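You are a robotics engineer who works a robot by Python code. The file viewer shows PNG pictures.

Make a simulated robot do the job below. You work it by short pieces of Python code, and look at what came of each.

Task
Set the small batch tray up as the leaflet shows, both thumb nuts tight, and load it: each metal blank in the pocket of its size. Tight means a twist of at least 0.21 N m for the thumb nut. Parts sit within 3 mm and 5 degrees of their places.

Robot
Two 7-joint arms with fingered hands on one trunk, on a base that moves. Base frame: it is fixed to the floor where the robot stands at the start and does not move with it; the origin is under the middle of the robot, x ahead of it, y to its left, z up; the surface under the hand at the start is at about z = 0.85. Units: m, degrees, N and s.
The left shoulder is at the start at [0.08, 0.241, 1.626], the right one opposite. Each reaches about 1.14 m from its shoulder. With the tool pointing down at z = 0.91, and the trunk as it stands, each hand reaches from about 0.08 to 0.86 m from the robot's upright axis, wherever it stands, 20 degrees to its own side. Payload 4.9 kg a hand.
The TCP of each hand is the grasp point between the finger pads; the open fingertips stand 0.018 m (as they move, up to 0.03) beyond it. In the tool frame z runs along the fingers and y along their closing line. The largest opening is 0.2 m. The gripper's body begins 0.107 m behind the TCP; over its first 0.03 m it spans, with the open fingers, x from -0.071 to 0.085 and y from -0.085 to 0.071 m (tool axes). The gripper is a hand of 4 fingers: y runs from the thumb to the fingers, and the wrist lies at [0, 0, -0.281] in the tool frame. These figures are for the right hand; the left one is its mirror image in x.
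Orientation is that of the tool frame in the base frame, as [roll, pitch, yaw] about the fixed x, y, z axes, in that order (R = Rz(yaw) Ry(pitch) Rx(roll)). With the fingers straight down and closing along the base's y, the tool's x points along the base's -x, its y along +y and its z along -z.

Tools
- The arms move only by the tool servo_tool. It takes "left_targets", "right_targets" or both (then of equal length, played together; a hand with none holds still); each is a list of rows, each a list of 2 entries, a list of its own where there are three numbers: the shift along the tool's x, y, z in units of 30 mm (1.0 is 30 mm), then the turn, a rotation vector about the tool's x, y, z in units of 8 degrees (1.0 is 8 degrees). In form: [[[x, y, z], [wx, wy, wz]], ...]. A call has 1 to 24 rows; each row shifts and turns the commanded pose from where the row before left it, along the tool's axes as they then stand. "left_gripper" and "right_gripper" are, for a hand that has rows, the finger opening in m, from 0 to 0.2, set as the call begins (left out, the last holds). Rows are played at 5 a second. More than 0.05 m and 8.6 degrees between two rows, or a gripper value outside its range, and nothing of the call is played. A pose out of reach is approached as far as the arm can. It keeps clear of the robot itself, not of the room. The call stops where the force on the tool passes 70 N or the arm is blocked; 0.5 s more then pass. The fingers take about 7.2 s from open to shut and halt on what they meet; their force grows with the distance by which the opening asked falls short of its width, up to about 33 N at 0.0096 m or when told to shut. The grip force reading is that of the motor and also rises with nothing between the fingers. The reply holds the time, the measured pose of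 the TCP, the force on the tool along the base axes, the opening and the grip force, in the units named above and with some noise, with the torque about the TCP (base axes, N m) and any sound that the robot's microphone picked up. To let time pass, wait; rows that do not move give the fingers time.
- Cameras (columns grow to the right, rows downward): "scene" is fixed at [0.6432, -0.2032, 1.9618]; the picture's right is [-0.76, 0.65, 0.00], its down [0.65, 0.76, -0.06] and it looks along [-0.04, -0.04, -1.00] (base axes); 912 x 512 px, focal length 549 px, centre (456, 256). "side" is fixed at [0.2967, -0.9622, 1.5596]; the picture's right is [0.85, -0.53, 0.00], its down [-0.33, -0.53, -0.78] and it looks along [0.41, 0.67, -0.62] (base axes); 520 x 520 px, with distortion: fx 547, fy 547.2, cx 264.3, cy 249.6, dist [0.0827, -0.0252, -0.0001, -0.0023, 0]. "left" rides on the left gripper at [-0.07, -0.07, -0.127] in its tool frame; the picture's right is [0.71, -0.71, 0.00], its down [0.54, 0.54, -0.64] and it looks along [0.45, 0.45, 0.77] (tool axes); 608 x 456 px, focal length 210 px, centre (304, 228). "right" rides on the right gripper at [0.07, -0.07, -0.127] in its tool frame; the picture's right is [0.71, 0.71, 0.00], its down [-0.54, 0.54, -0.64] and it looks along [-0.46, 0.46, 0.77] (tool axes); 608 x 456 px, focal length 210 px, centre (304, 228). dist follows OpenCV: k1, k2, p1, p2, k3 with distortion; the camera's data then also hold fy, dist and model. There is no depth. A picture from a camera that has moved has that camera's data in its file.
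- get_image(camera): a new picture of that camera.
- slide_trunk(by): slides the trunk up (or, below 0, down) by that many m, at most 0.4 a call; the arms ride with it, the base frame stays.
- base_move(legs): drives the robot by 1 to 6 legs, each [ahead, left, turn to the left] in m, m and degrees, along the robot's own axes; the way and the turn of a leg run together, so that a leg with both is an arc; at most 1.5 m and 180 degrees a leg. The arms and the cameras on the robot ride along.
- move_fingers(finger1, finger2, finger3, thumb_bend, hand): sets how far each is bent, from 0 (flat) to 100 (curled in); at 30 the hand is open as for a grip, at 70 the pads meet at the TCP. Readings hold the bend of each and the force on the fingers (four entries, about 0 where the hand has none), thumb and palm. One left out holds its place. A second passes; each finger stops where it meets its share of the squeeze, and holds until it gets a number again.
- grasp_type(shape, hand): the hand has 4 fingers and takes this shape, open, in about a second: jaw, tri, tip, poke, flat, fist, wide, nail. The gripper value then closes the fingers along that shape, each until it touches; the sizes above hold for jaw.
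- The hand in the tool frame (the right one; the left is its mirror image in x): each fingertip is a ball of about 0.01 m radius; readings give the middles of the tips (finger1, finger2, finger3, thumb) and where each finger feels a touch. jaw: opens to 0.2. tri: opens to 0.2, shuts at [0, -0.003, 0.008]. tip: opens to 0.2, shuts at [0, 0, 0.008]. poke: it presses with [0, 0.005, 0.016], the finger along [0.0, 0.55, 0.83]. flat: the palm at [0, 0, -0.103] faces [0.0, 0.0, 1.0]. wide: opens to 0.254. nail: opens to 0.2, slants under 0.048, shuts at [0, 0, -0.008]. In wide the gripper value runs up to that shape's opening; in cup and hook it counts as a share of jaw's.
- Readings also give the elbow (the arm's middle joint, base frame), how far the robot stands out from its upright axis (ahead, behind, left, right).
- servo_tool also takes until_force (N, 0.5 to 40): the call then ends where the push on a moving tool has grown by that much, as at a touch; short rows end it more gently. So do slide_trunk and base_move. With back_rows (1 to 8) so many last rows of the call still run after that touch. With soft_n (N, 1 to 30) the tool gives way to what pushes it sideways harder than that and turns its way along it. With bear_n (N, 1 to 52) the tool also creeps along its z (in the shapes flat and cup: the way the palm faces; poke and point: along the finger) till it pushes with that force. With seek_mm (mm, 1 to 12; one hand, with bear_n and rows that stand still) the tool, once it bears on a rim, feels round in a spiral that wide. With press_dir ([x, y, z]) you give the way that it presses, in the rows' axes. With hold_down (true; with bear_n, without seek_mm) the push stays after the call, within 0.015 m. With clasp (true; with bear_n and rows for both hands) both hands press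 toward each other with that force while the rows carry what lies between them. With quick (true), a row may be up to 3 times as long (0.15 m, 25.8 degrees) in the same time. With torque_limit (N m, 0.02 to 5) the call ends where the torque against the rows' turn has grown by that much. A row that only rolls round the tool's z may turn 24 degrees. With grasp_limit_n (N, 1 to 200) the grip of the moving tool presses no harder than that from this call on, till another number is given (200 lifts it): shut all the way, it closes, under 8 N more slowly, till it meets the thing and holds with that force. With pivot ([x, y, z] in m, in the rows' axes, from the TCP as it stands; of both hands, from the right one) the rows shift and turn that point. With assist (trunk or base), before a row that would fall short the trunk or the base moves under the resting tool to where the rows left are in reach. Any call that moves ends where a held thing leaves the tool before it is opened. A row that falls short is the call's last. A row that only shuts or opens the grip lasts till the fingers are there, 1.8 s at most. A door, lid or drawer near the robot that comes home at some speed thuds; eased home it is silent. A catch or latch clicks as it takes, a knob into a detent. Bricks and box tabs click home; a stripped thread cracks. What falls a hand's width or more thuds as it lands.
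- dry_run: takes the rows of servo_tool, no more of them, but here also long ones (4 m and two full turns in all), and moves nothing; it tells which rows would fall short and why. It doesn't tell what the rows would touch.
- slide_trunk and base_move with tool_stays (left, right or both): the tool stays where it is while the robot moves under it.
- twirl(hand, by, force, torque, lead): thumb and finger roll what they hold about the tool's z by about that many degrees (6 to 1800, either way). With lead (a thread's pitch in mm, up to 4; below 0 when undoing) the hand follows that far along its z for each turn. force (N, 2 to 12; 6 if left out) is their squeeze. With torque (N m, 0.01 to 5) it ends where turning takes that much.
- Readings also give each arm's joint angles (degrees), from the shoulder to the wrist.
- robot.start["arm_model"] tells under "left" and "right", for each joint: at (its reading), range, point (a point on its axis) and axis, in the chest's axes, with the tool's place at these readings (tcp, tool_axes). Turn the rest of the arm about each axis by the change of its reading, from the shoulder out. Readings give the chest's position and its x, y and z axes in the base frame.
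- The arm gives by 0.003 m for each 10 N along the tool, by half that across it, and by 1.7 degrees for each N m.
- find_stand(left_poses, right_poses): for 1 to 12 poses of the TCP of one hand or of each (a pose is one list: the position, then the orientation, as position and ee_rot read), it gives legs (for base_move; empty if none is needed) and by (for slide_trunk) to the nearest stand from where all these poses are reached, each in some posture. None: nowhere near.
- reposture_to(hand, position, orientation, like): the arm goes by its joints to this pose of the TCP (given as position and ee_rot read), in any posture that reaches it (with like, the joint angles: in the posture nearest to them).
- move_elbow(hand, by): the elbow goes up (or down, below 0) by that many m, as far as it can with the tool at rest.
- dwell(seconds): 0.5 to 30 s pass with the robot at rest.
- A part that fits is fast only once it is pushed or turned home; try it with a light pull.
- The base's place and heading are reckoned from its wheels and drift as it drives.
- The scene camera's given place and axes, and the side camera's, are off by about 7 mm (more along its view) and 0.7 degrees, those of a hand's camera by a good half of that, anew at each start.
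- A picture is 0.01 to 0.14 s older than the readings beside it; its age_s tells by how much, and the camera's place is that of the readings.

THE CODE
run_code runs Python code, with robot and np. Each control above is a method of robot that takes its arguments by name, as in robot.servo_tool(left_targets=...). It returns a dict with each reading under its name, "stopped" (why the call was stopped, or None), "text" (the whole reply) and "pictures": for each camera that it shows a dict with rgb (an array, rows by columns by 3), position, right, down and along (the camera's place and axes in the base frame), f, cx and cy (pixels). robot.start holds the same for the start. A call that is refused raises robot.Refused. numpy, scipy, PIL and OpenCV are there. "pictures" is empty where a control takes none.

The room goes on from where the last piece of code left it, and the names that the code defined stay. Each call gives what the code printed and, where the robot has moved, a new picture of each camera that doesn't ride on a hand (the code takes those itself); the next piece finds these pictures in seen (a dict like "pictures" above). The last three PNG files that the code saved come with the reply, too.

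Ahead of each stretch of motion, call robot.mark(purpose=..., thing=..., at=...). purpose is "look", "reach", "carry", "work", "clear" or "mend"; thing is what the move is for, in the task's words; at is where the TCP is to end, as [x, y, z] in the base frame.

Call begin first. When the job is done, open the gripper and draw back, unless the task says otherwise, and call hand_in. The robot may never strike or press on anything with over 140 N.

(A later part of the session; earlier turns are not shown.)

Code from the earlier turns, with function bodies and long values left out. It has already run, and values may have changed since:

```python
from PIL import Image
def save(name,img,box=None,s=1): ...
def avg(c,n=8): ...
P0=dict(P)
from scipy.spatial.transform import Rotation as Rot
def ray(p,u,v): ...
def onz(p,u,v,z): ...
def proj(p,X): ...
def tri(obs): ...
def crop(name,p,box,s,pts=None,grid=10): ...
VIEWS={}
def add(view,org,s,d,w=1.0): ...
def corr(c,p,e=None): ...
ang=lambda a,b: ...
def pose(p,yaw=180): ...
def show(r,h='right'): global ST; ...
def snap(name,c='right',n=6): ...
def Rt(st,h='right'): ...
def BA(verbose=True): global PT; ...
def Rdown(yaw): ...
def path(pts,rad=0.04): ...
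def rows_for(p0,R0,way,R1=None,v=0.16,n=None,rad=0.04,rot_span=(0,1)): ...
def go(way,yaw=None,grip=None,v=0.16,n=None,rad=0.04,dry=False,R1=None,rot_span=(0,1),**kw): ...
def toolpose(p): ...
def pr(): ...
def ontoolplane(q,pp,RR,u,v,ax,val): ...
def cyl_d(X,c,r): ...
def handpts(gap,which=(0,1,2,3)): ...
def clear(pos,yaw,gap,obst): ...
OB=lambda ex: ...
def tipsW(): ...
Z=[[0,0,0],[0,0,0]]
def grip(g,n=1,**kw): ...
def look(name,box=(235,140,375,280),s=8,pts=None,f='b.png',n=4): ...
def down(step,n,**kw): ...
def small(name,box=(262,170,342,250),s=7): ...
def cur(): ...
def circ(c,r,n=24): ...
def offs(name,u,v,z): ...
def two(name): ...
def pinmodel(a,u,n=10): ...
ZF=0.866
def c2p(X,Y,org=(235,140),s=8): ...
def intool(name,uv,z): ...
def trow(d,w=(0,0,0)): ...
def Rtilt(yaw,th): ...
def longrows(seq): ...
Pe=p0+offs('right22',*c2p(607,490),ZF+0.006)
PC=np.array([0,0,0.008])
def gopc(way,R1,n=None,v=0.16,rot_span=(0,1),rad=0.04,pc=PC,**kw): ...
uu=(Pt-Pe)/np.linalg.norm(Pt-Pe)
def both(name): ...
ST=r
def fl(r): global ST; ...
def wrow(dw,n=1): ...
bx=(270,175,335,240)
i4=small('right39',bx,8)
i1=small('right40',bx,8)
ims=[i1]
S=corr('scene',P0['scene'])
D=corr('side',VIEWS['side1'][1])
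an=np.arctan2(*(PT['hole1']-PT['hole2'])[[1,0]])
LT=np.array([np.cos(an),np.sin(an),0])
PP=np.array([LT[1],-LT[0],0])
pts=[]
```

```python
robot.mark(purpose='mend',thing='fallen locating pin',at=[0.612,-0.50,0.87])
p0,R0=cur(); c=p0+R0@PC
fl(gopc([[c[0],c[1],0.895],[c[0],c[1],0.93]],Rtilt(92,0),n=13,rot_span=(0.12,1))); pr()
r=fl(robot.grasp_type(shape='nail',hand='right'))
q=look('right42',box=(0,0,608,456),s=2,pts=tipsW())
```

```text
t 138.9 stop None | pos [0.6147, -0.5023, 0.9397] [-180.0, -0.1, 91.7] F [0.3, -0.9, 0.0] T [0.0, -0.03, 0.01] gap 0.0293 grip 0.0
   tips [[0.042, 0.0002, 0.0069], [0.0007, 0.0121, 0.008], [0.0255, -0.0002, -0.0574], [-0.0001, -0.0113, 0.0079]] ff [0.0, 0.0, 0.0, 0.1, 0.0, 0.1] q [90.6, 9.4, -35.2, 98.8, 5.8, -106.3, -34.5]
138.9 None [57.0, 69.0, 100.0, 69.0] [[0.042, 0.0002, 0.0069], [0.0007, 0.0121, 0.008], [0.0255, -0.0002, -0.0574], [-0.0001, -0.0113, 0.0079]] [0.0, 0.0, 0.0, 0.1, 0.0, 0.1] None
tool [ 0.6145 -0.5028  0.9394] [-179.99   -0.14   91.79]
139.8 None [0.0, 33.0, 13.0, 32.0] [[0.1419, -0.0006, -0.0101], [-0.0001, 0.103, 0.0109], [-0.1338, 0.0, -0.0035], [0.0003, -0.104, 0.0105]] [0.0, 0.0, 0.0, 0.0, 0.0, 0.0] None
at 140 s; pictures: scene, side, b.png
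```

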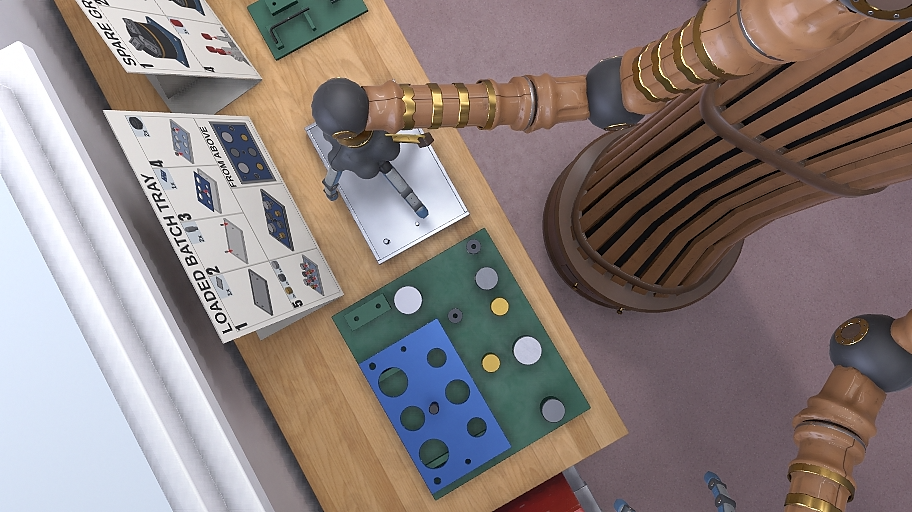

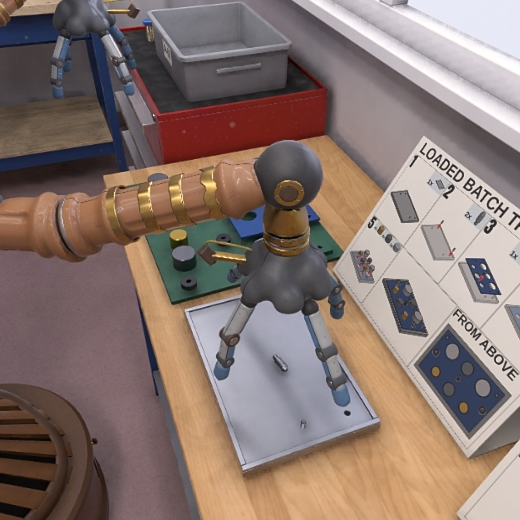

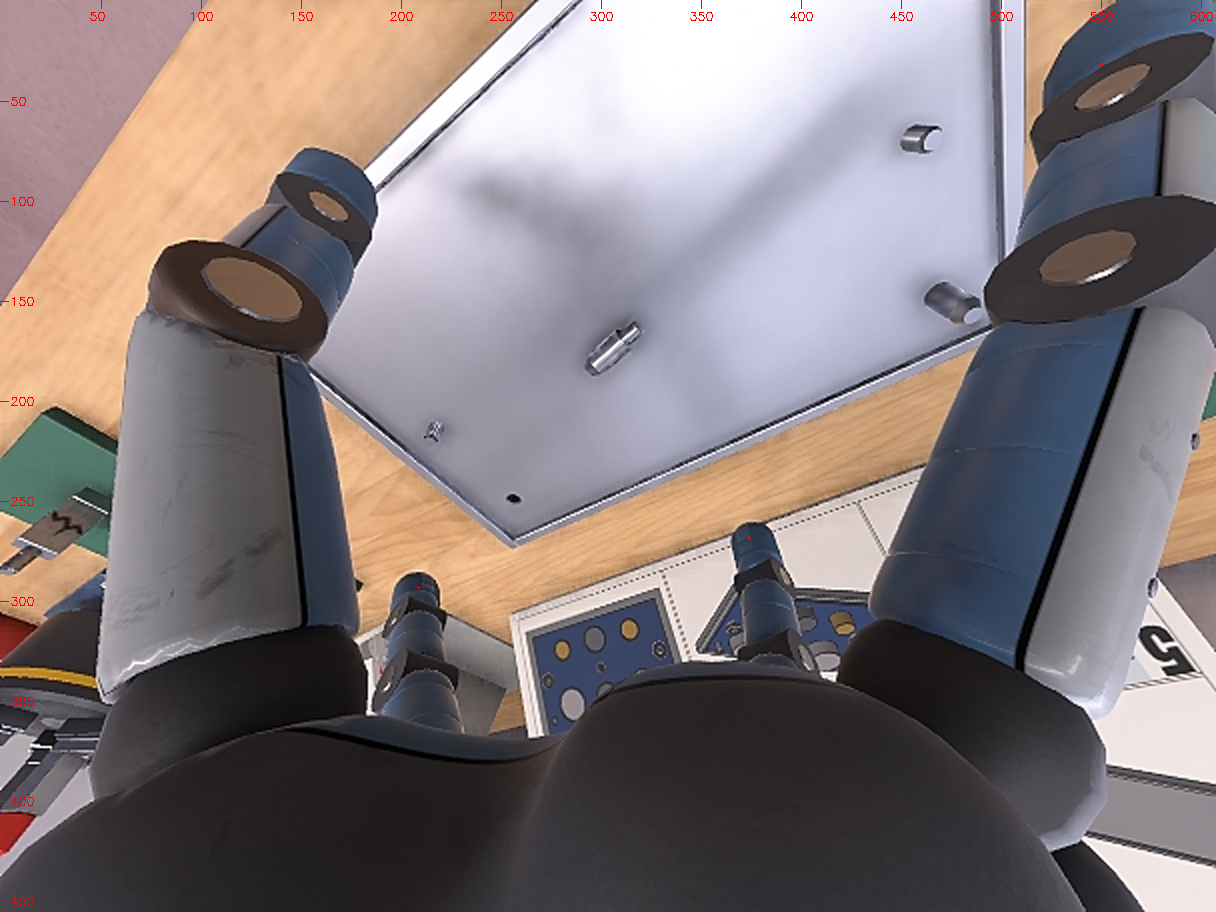

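```python
crop('a.png',q,(280,150,335,200),18,pts=proj(q,pinmodel(Pe,uu)))
fl(go([[0.612,-0.500,0.905]],yaw=92,n=24,grip=0.022,grasp_limit_n=5))
fl(robot.dwell(seconds=1.5)); pr(); print(ST['right_finger_gap'])
q=look('right43',box=(0,0,608,456),s=2,pts=tipsW())
crop('c.png',q,(235,140,375,280),8,pts=proj(q,np.r_[pinmodel(Pe,uu),tipsW()]))
```

```text
t 147.6 stop None | pos [0.6111, -0.4994, 0.9059] [179.9, 0.0, 92.1] F [0.7, 0.8, -1.2] T [0.01, 0.01, -0.01] gap 0.0214 grip 0.1
   tips [[0.145, 0.0004, -0.0124], [-0.0002, 0.0204, -0.0077], [-0.1459, 0.0003, -0.013], [0.0001, -0.0208, -0.0087]] ff [0.0, 0.0, 0.0, 0.1, 0.0, 0.0] q [90.4, 8.0, -34.7, 95.4, 4.8, -101.7, -35.7]
147.6 None [0.0, 71.0, 0.0, 60.0] [[0.145, 0.0004, -0.0124], [-0.0002, 0.0204, -0.0077], [-0.1459, 0.0003, -0.013], [0.0001, -0.0208, -0.0087]] [0.0, 0.0, 0.0, 0.1, 0.0, 0.0] None
149.1 None [0.0, 71.0, 0.0, 60.0] [[0.145, 0.0004, -0.0124], [-0.0002, 0.0204, -0.0077], [-0.1459, 0.0003, -0.013], [0.0001, -0.0208, -0.0087]] [0.1, 0.1, 0.0, 0.0, 0.0, 0.0] None
tool [ 0.6115 -0.5002  0.9048] [179.87   0.01  92.13]
0.0214
at 149 s; pictures: scene, side, a.png, b.png, c.png
```

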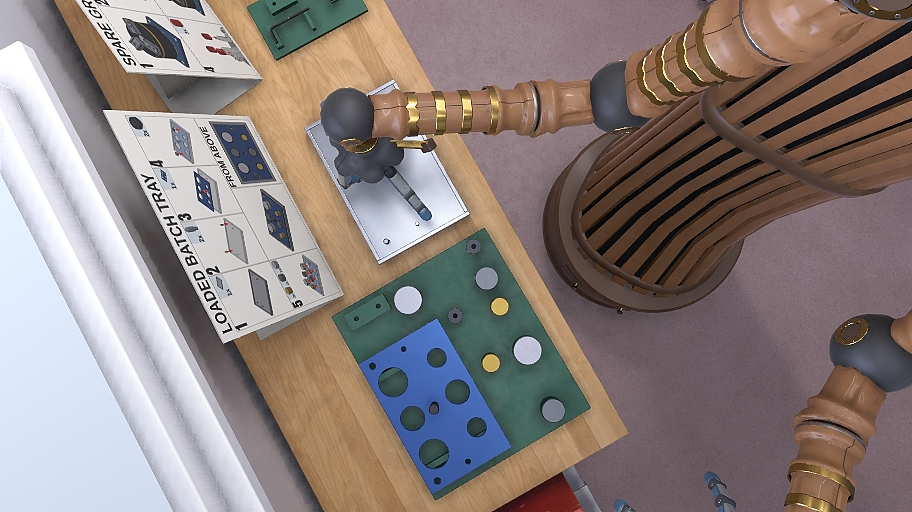

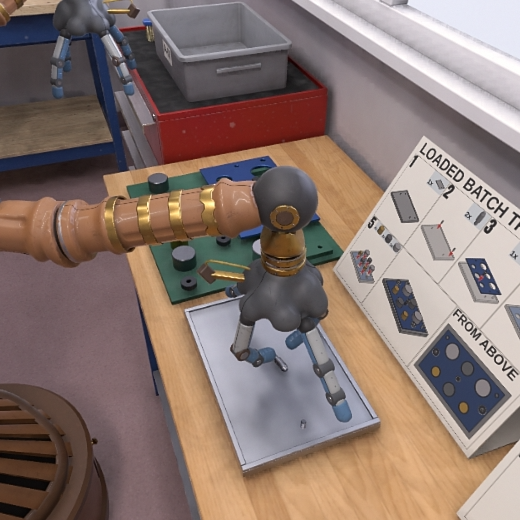

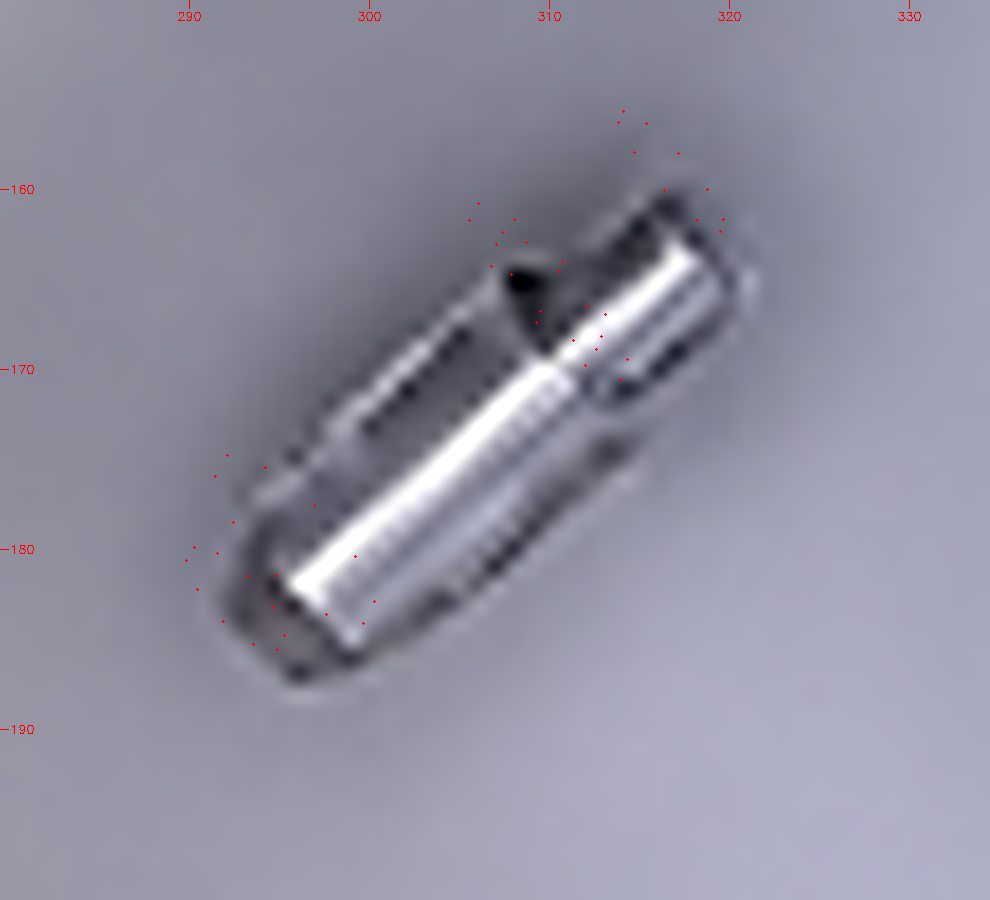

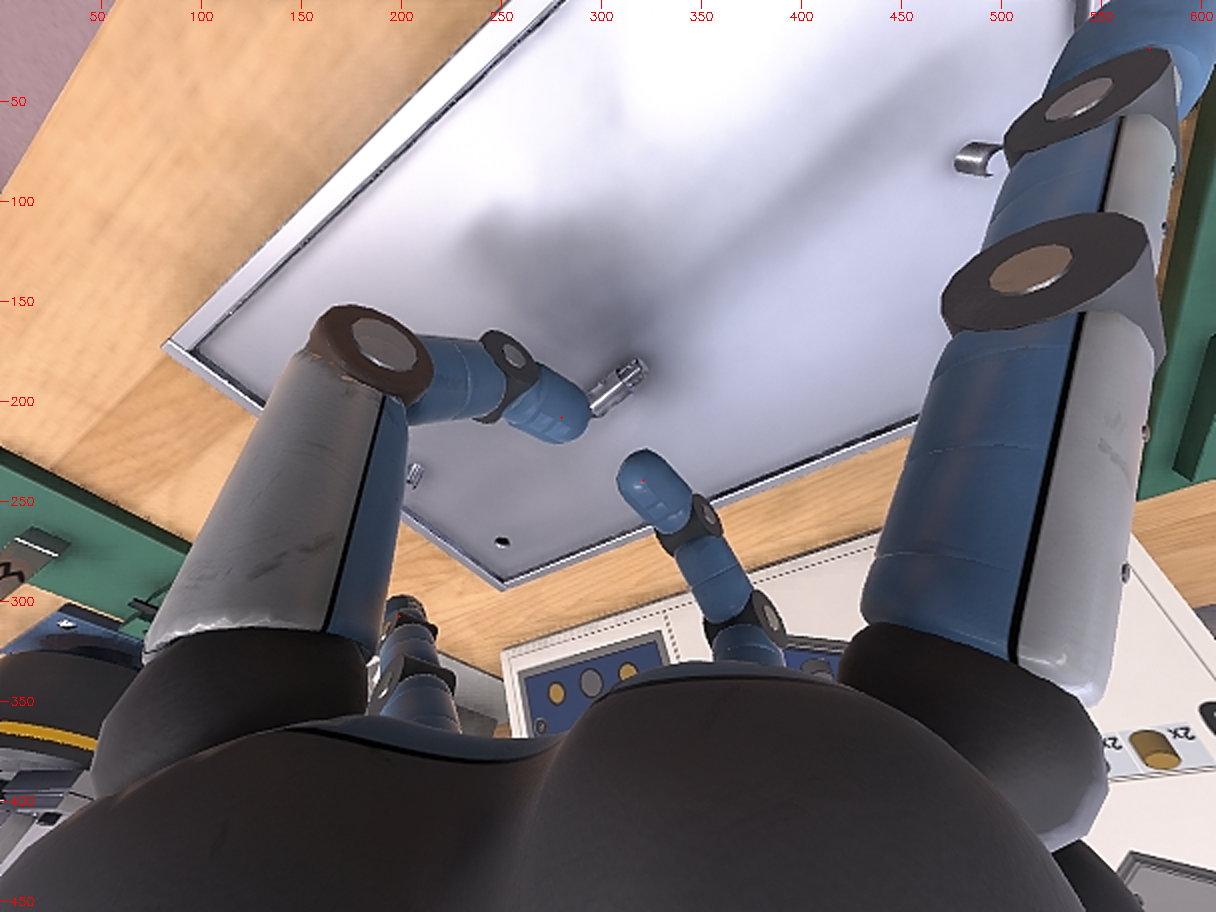

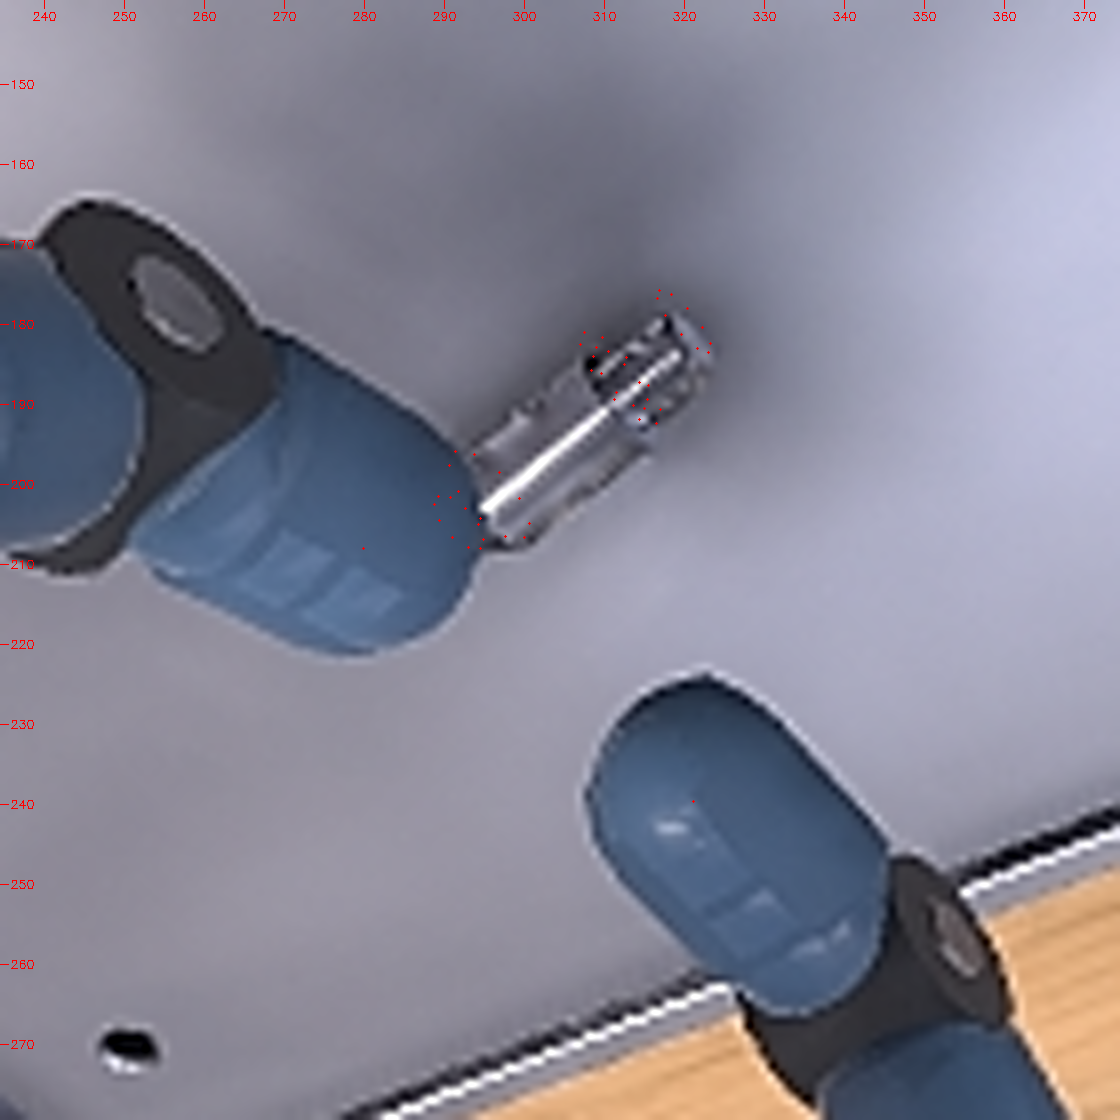

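```python
t,R=toolpose(VIEWS['right43'][1]); print('f1 mid',ontoolplane(q,t,R,515.2,133.8,1,-0.012),'dist',ontoolplane(q,t,R,539,48.5,1,-0.011),'thumb dist',ontoolplane(q,t,R,*c2p(178,303),0,0.011))
p0,R0=cur()
Pe=p0+offs('right43',*c2p(690,345),ZF+0.006); Pt=p0+offs('right43',*c2p(497,505),ZF+0.006); uu=(Pt-Pe)/np.linalg.norm(Pt-Pe); yw=np.degrees(np.arctan2(-uu[1],-uu[0])); print(Pe,Pt,np.linalg.norm(Pt-Pe),yw)
Gp=Pe+0.020*uu
fl(go([[Gp[0],Gp[1],0.885],[Gp[0],Gp[1],0.872]],yaw=yw,n=7)); pr()
fl(down(0.0009,10,until_force=3)); pr()
q=look('right44',pts=tipsW())
```

```text
f1 mid [ 0.097  -0.012  -0.0623] dist [ 0.1242 -0.011  -0.0313] thumb dist [ 0.011  -0.0463 -0.0162]
[ 0.6131 -0.4806  0.8732] [ 0.6137 -0.5086  0.8732] 0.028020285928000543 91.34218706917036
t 150.8 stop None | pos [0.6136, -0.5014, 0.8709] [-180.0, -0.1, 91.6] F [-0.3, 0.2, -0.8] T [0.0, 0.0, 0.02] gap 0.0214 grip 0.0
   tips [[0.145, 0.0004, -0.0124], [-0.0002, 0.0204, -0.0077], [-0.1459, 0.0003, -0.013], [0.0001, -0.0208, -0.0087]] ff [0.0, 0.1, 0.0, 0.0, 0.1, 0.0] q [89.6, 8.1, -34.2, 90.7, 4.7, -97.2, -35.2]
150.8 None [0.0, 71.0, 0.0, 60.0] [[0.145, 0.0004, -0.0124], [-0.0002, 0.0204, -0.0077], [-0.1459, 0.0003, -0.013], [0.0001, -0.0208, -0.0087]] [0.0, 0.1, 0.0, 0.0, 0.1, 0.0] None
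tool [ 0.6136 -0.5007  0.871 ] [-179.95   -0.12   91.65]
t 152.9 stop stopped in row 8 (right hand): the force on the tool changed by as much as was asked; the commanded pose now lies on the row's line, as far along as the tool got | pos [0.6139, -0.5008, 0.8675] [-179.9, 0.0, 91.6] F [0.8, -0.3, 1.2] T [-0.05, 0.0, 0.01] gap 0.0226 grip 0.0
   tips [[0.145, 0.0004, -0.0124], [-0.0002, 0.0204, -0.0077], [-0.1459, 0.0003, -0.013], [0.0001, -0.0208, -0.0087]] ff [0.1, 0.1, 0.1, 0.0, 1.0, 0.1] q [89.4, 8.1, -34.1, 90.2, 4.6, -96.7, -35.2]
152.9 stopped in row 8 (right hand): the force on the tool changed by as much as was asked; the commanded pose now lies on the row's line, as far along as the tool got [0.0, 71.0, 0.0, 60.0] [[0.145, 0.0004, -0.0124], [-0.0002, 0.0204, -0.0077], [-0.1459, 0.0003, -0.013], [0.0001, -0.0208, -0.0087]] [0.1, 0.1, 0.1, 0.0, 1.0, 0.1] [None, None, None, [-0.0008, -0.0213, 0.0019]]
tool [ 0.6143 -0.5012  0.8686] [-179.92    0.02   91.6 ]
at 153 s; pictures: scene, side, b.png
```

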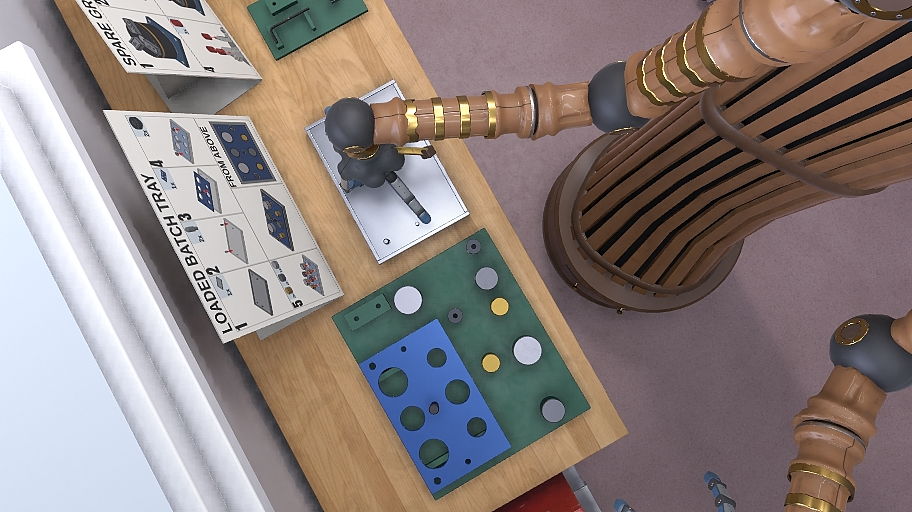

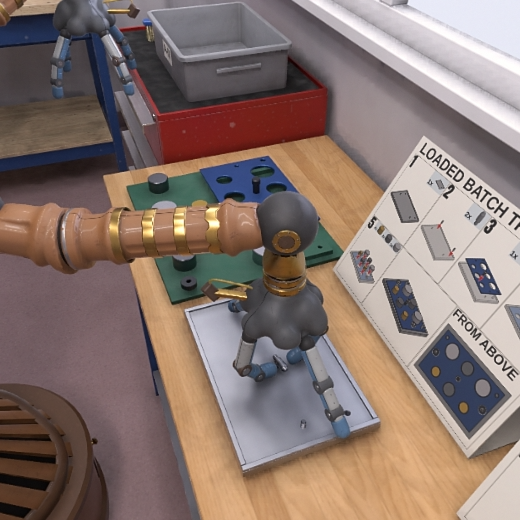

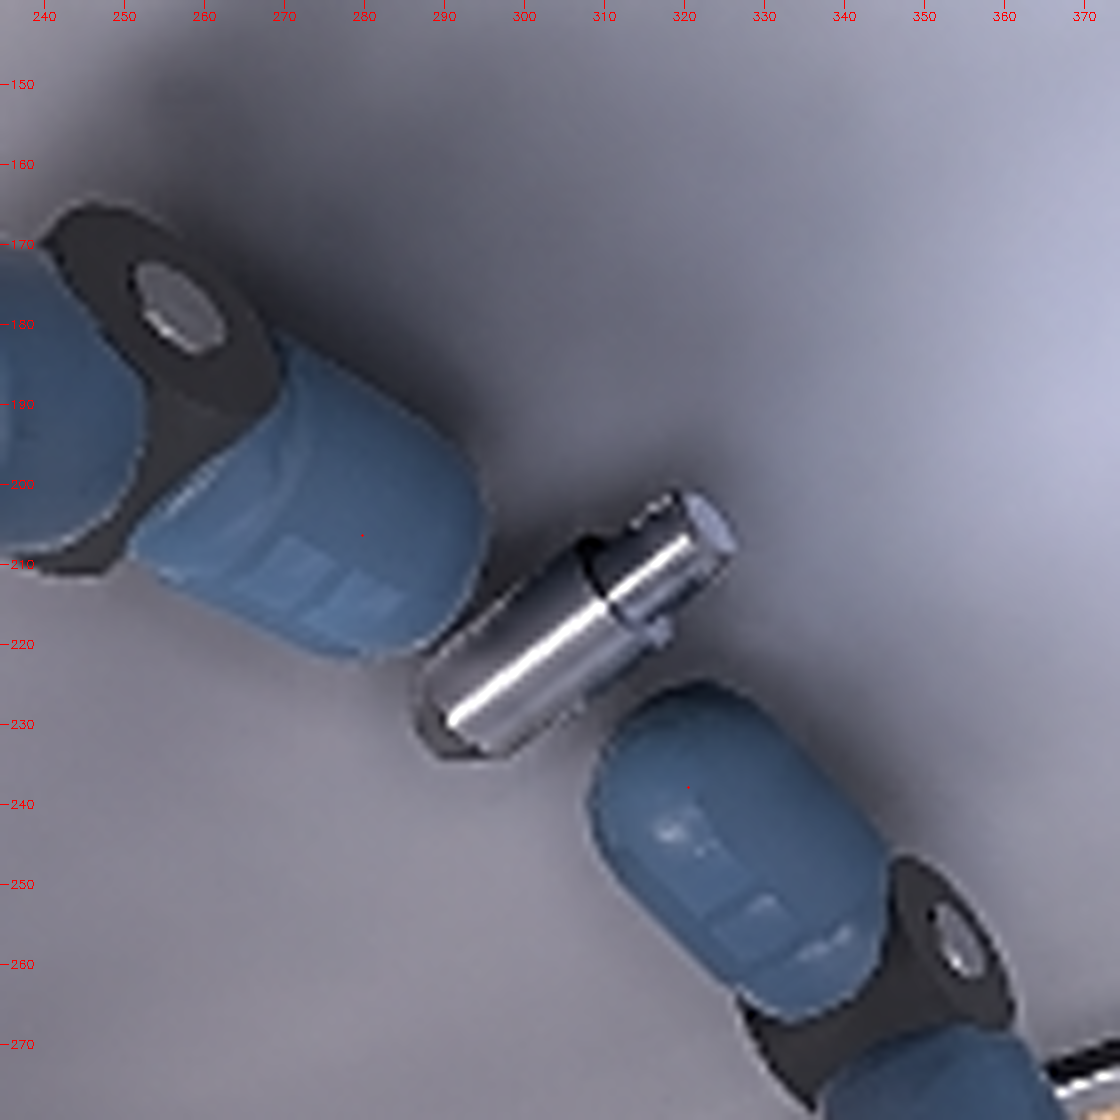

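```python
fl(robot.servo_tool(right_targets=[Z]*3,bear_n=3)); pr()
fl(robot.servo_tool(right_targets=[Z]*6,bear_n=3,right_gripper=0.0,grasp_limit_n=5)); pr()
bx=(270,185,340,255)
i1=small('right45',bx,8)
fl(down(-0.004,2)); pr()
i2=small('right46',bx,8); Image.fromarray(np.hstack([i1,i2])).save('b.png')
```

```text
153.7 None [0.0, 71.0, 0.0, 60.0] [[0.145, 0.0004, -0.0124], [-0.0002, 0.0204, -0.0077], [-0.1459, 0.0003, -0.013], [0.0001, -0.0208, -0.0087]] [0.0, 1.0, 0.0, 0.1, 1.7, 0.0] [None, [-0.0007, 0.0211, 0.0009], None, [0.0002, -0.0205, 0.0009]]
tool [ 0.6138 -0.5002  0.8688] [-179.99    0.03   91.61]
155.7 None [12.0, 74.0, 0.0, 63.0] [[0.1362, -0.0002, -0.0051], [0.0003, 0.0145, -0.0082], [-0.1389, -0.0004, -0.0076], [0.0006, -0.013, -0.0088]] [2.9, 3.2, 3.9, 0.1, 3.2, 0.0] [[0.1359, -0.0001, 0.0039], [0.0, 0.0061, -0.006], [-0.1382, -0.0005, 0.0006], [-0.0005, -0.0047, -0.0065]]
tool [ 0.6129 -0.501   0.8707] [-179.95    0.5    91.64]
t 156.6 stop None | pos [0.6125, -0.5007, 0.8756] [-179.9, 0.1, 91.6] F [0.0, 0.3, -0.4] T [0.0, -0.01, 0.02] gap 0.0084 grip 5.6
   tips [[0.1306, -0.0002, -0.0009], [0.0003, 0.0145, -0.0082], [-0.131, -0.0007, -0.0008], [0.0006, -0.013, -0.0088]] ff [0.0, 3.2, 0.1, 0.2, 3.2, 0.0] q [89.3, 7.9, -33.8, 91.5, 4.3, -97.8, -35.3]
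156.6 None [16.0, 74.0, 14.0, 63.0] [[0.1306, -0.0002, -0.0009], [0.0003, 0.0145, -0.0082], [-0.131, -0.0007, -0.0008], [0.0006, -0.013, -0.0088]] [0.0, 3.2, 0.1, 0.2, 3.2, 0.0] [None, [-0.0003, 0.0059, -0.0063], None, [0.0004, -0.0048, -0.0064]]
tool [ 0.6127 -0.5013  0.8758] [-179.93    0.05   91.61]
at 157 s; pictures: scene, side, b.png
```

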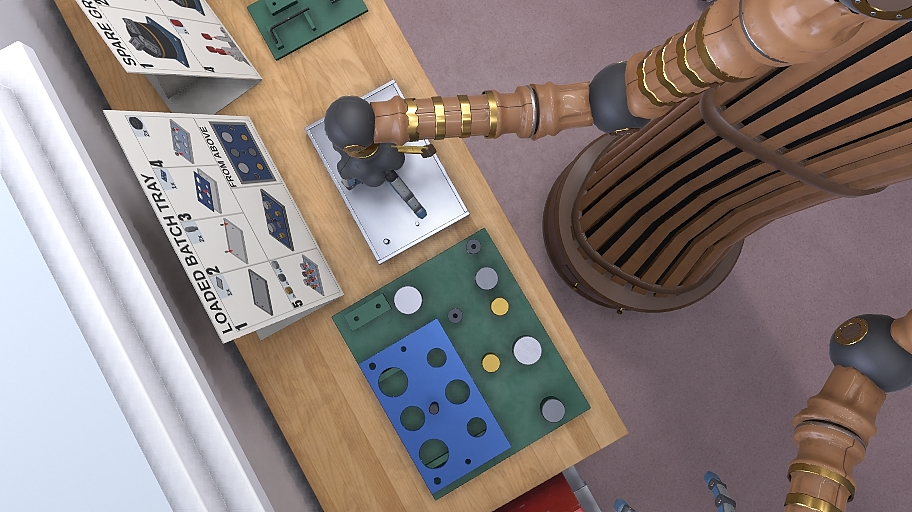

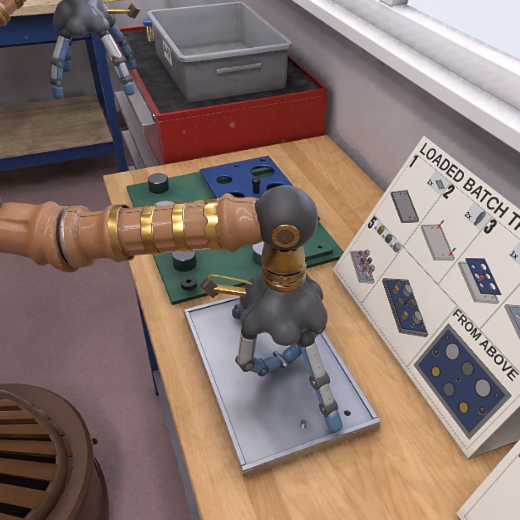

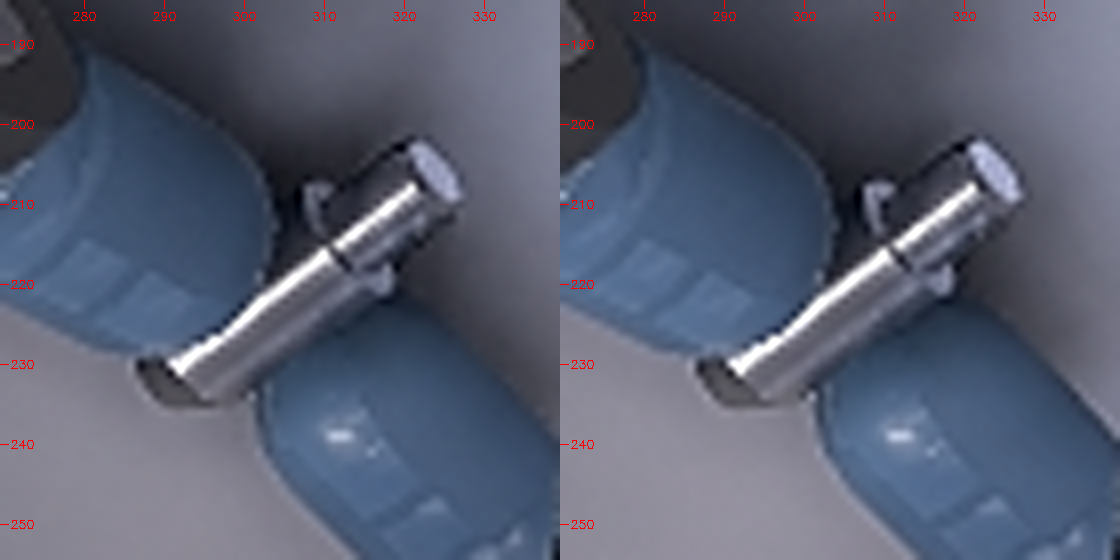

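```python
PN=np.array([0,0,-0.008])
YT=np.degrees(an)-90
def Rz(a): return Rot.from_euler('z',a,degrees=True).as_matrix()
for lat in [-0.36,-0.42]:
    W=0.609*PP+lat*LT
    R1=Rtilt(YT,45)
    seq=[(W+[0,0,0.897],Rdown(YT)),(W+[0,0,0.868],Rdown(YT)),(W+[0,0,0.872],R1),(W+[0,0,0.99],R1),(W+[0,0,0.99],R1@Rz(-90)),(W+[0,0,0.99],R1@Rz(-179.9)),(W+[0,0,0.885],R1@Rz(-179.9)),(W+[0,0,0.93],Rdown(YT+180)),(W+[0,0,0.886],Rdown(YT+135))]
    print(lat,W,robot.dry_run(right_targets=longrows(seq))['text'])
```

```text
-0.36 [ 0.5297 -0.469   0.    ] every row is in reach
right fingertips at the last pose, as now bent (base frame): [[0.458, -0.36, 0.885], [0.542, -0.46, 0.894], [0.604, -0.576, 0.887], [0.52, -0.475, 0.895]]
-0.42 [ 0.5183 -0.5279  0.    ] every row is in reach
right fingertips at the last pose, as now bent (base frame): [[0.446, -0.419, 0.886], [0.531, -0.519, 0.894], [0.592, -0.635, 0.887], [0.508, -0.534, 0.895]]
at 157 s; pictures: scene, side
```

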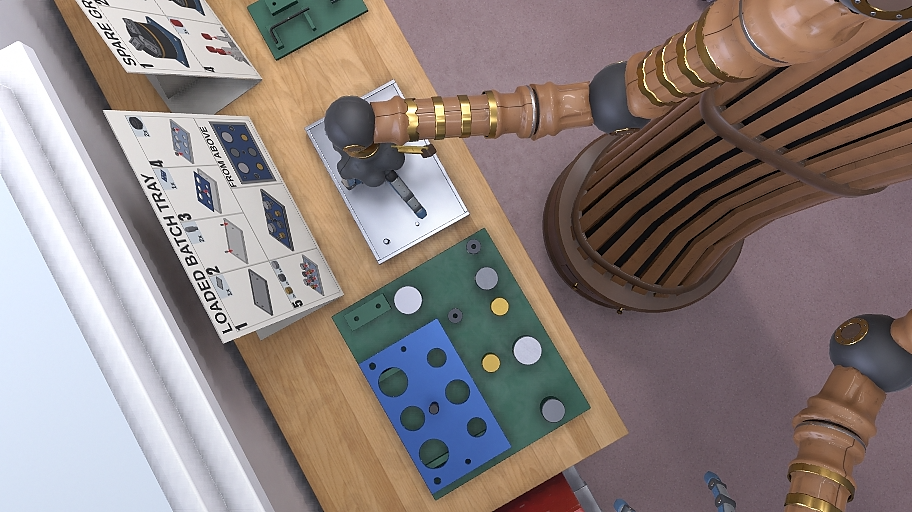

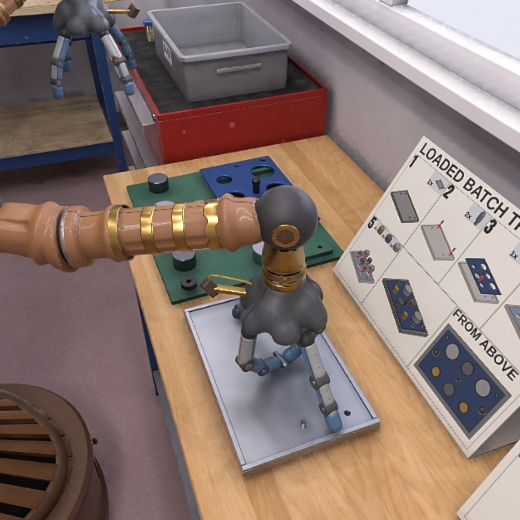

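```python
W=0.611*PP-0.40*LT
robot.mark(purpose='mend',thing='fallen locating pin',at=[float(W[0]),float(W[1]),0.869])
p0,R0=cur()
fl(go([[p0[0],p0[1],0.898],[W[0],W[1],0.898],[W[0],W[1],0.880]],R1=Rtilt(YT,4),rot_span=(0.1,0.95),rad=0.02,n=24)); pr()
q=look('right47',pts=tipsW())
crop('a.png',q,(0,0,608,456),2,grid=50,pts=proj(q,np.array(list(PT.values()))))
```

```text
t 161.7 stop None | pos [0.5233, -0.5086, 0.8792] [179.5, -3.9, -11.0] F [0.4, 0.2, 0.2] T [-0.02, 0.0, 0.0] gap 0.0071 grip 4.8
   tips [[0.1306, -0.0002, -0.0009], [0.0003, 0.0145, -0.0082], [-0.1263, 0.0002, 0.002], [0.0006, -0.0119, -0.0077]] ff [0.1, 3.9, 0.1, 0.1, 4.0, 0.0] q [89.7, -3.4, -20.0, 103.1, 1.1, -96.3, 52.9]
161.7 None [16.0, 74.0, 17.0, 64.0] [[0.1306, -0.0002, -0.0009], [0.0003, 0.0145, -0.0082], [-0.1263, 0.0002, 0.002], [0.0006, -0.0119, -0.0077]] [0.1, 3.9, 0.1, 0.1, 4.0, 0.0] [None, [-0.0001, 0.0065, -0.0054], None, [0.0002, -0.0047, -0.0052]]
tool [ 0.5233 -0.5085  0.8798] [179.59  -3.98 -11.04]
at 162 s; pictures: scene, side, b.png, a.png
```

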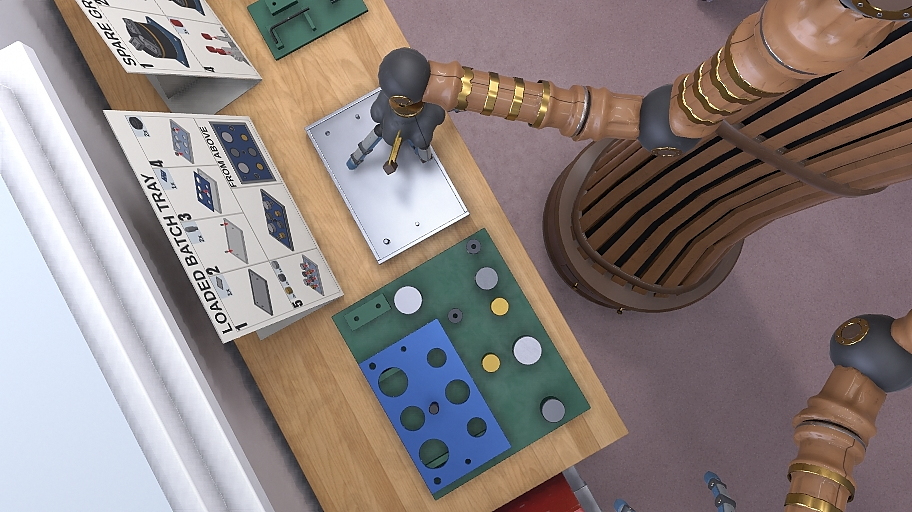

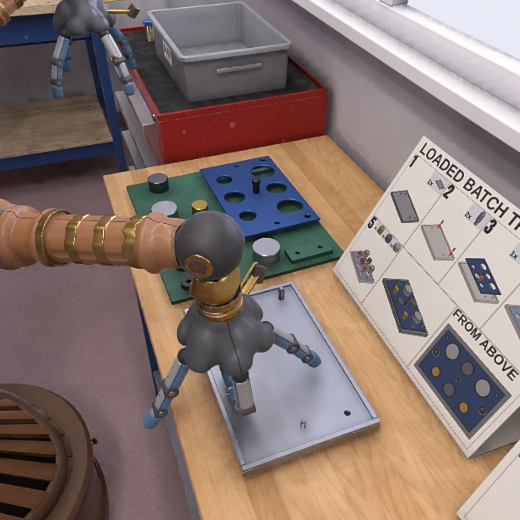

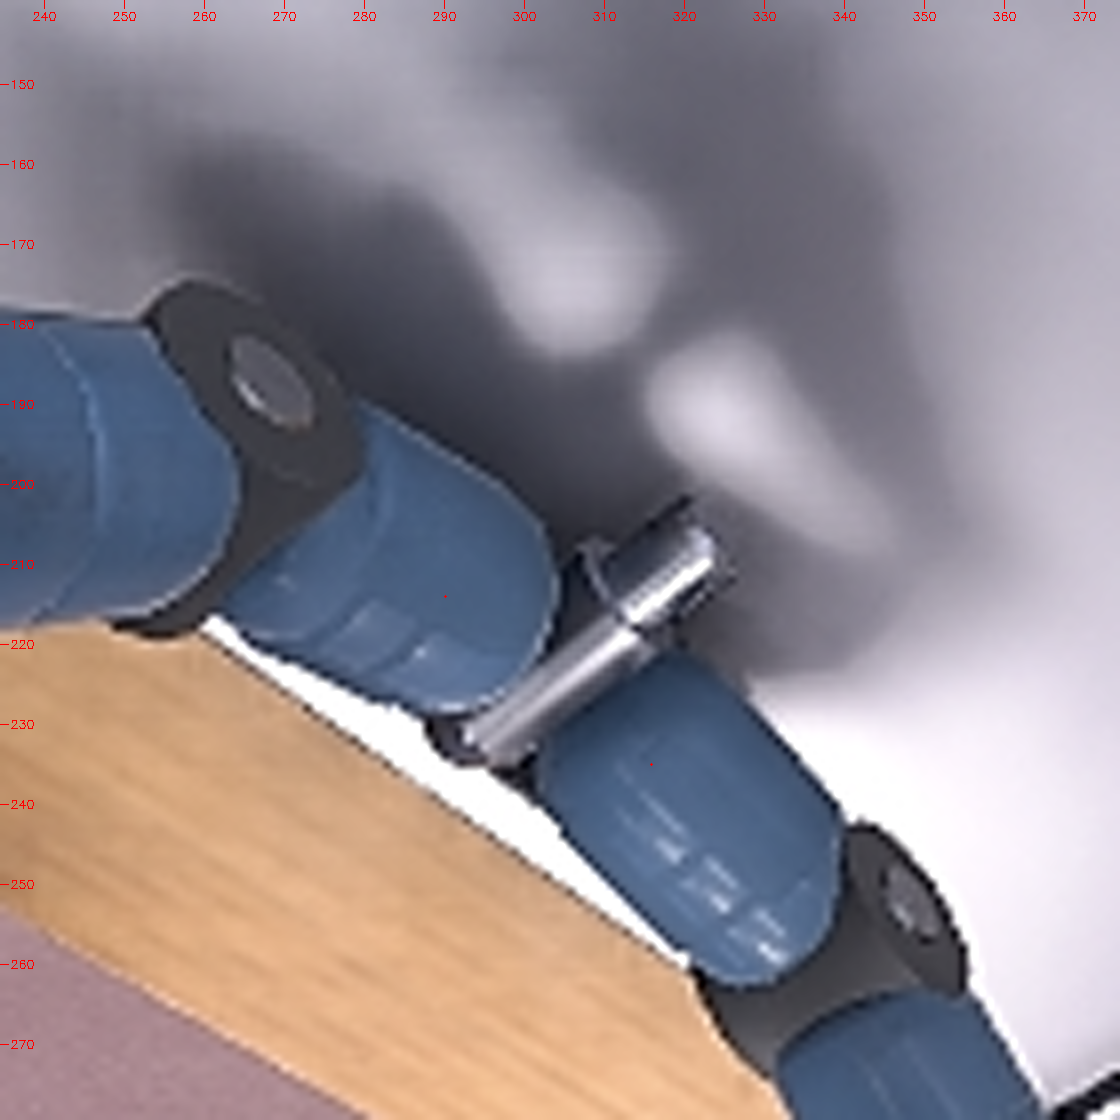

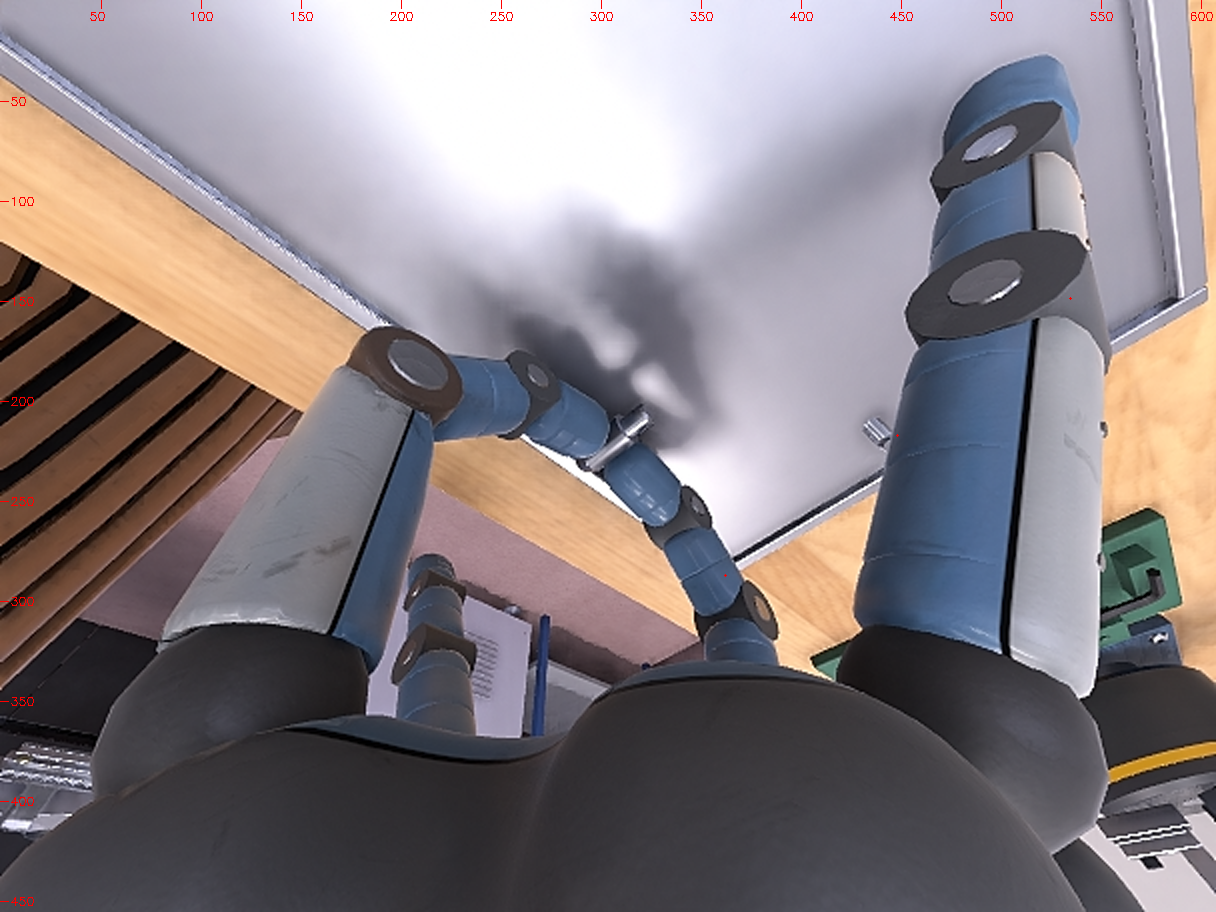

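```python
for uv in [(200,629),(690,968)]: print('rim outer',offs('right47',*c2p(*uv),0.870)@PP)
for uv in [(0,915),(365,1118)]: print('table edge',offs('right47',*c2p(*uv),0.853)@PP)
t,R=toolpose(VIEWS['right47'][1]); print(t@PP)
print('shank end',ontoolplane(q,t,R,*c2p(712,535),1,0.001))
t4,R4=toolpose(VIEWS['right46'][1]); print('before',ontoolplane(corr('right',VIEWS['right46'][1]),t4,R4,270+435/8-.5,185+172/8-.5,1,0.0007))
```

```text
rim outer -0.027740442155204836
rim outer -0.02735983317023324
table edge -0.08984888519695267
table edge -0.08943729604877641
0.6102948471602403
shank end [ 0.0201  0.001  -0.0047]
before [ 0.0206  0.0007 -0.0052]
at 162 s; pictures: none, as the robot has not moved
```

```python
p0,R0=cur(); T=p0-0.0045*PP
fl(go([[T[0],T[1],0.8725],[T[0],T[1],0.8685]],n=5)); pr()
fl(grip(0.021)); pr()
q=look('right48',pts=tipsW())
```

```text
t 163.2 stop None | pos [0.5203, -0.507, 0.8697] [179.5, -4.0, -11.0] F [-0.2, -0.1, -0.2] T [0.02, -0.03, -0.02] gap 0.0071 grip 5.8
   tips [[0.1306, -0.0002, -0.0009], [0.0003, 0.0145, -0.0082], [-0.1263, 0.0002, 0.002], [0.0006, -0.0119, -0.0077]] ff [0.0, 3.9, 0.0, 0.1, 4.0, 0.0] q [89.6, -4.0, -19.6, 102.1, 1.0, -94.8, 52.5]
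163.2 None [16.0, 74.0, 17.0, 64.0] [[0.1306, -0.0002, -0.0009], [0.0003, 0.0145, -0.0082], [-0.1263, 0.0002, 0.002], [0.0006, -0.0119, -0.0077]] [0.0, 3.9, 0.0, 0.1, 4.0, 0.0] [None, [-0.0005, 0.0072, -0.0059], None, [-0.0003, -0.0053, -0.005]]
tool [ 0.5203 -0.507   0.8693] [179.62  -4.05 -11.  ]
t 164.7 stop None | pos [0.5203, -0.5071, 0.8698] [179.5, -4.0, -11.0] F [0.7, 0.6, -0.1] T [0.0, 0.01, 0.0] gap 0.0211 grip 0.1
   tips [[0.1424, 0.0003, -0.0098], [0.0002, 0.0197, -0.0074], [-0.1399, 0.0005, -0.0075], [-0.0003, -0.0197, -0.0083]] ff [0.0, 0.0, 0.0, 0.0, 0.0, 0.0] q [89.6, -4.0, -19.6, 102.1, 1.0, -94.8, 52.5]
164.7 None [0.0, 72.0, 0.0, 61.0] [[0.1424, 0.0003, -0.0098], [0.0002, 0.0197, -0.0074], [-0.1399, 0.0005, -0.0075], [-0.0003, -0.0197, -0.0083]] [0.0, 0.0, 0.0, 0.0, 0.0, 0.0] None
tool [ 0.5203 -0.5071  0.8694] [179.63  -4.05 -11.  ]
at 165 s; pictures: scene, side, b.png
```

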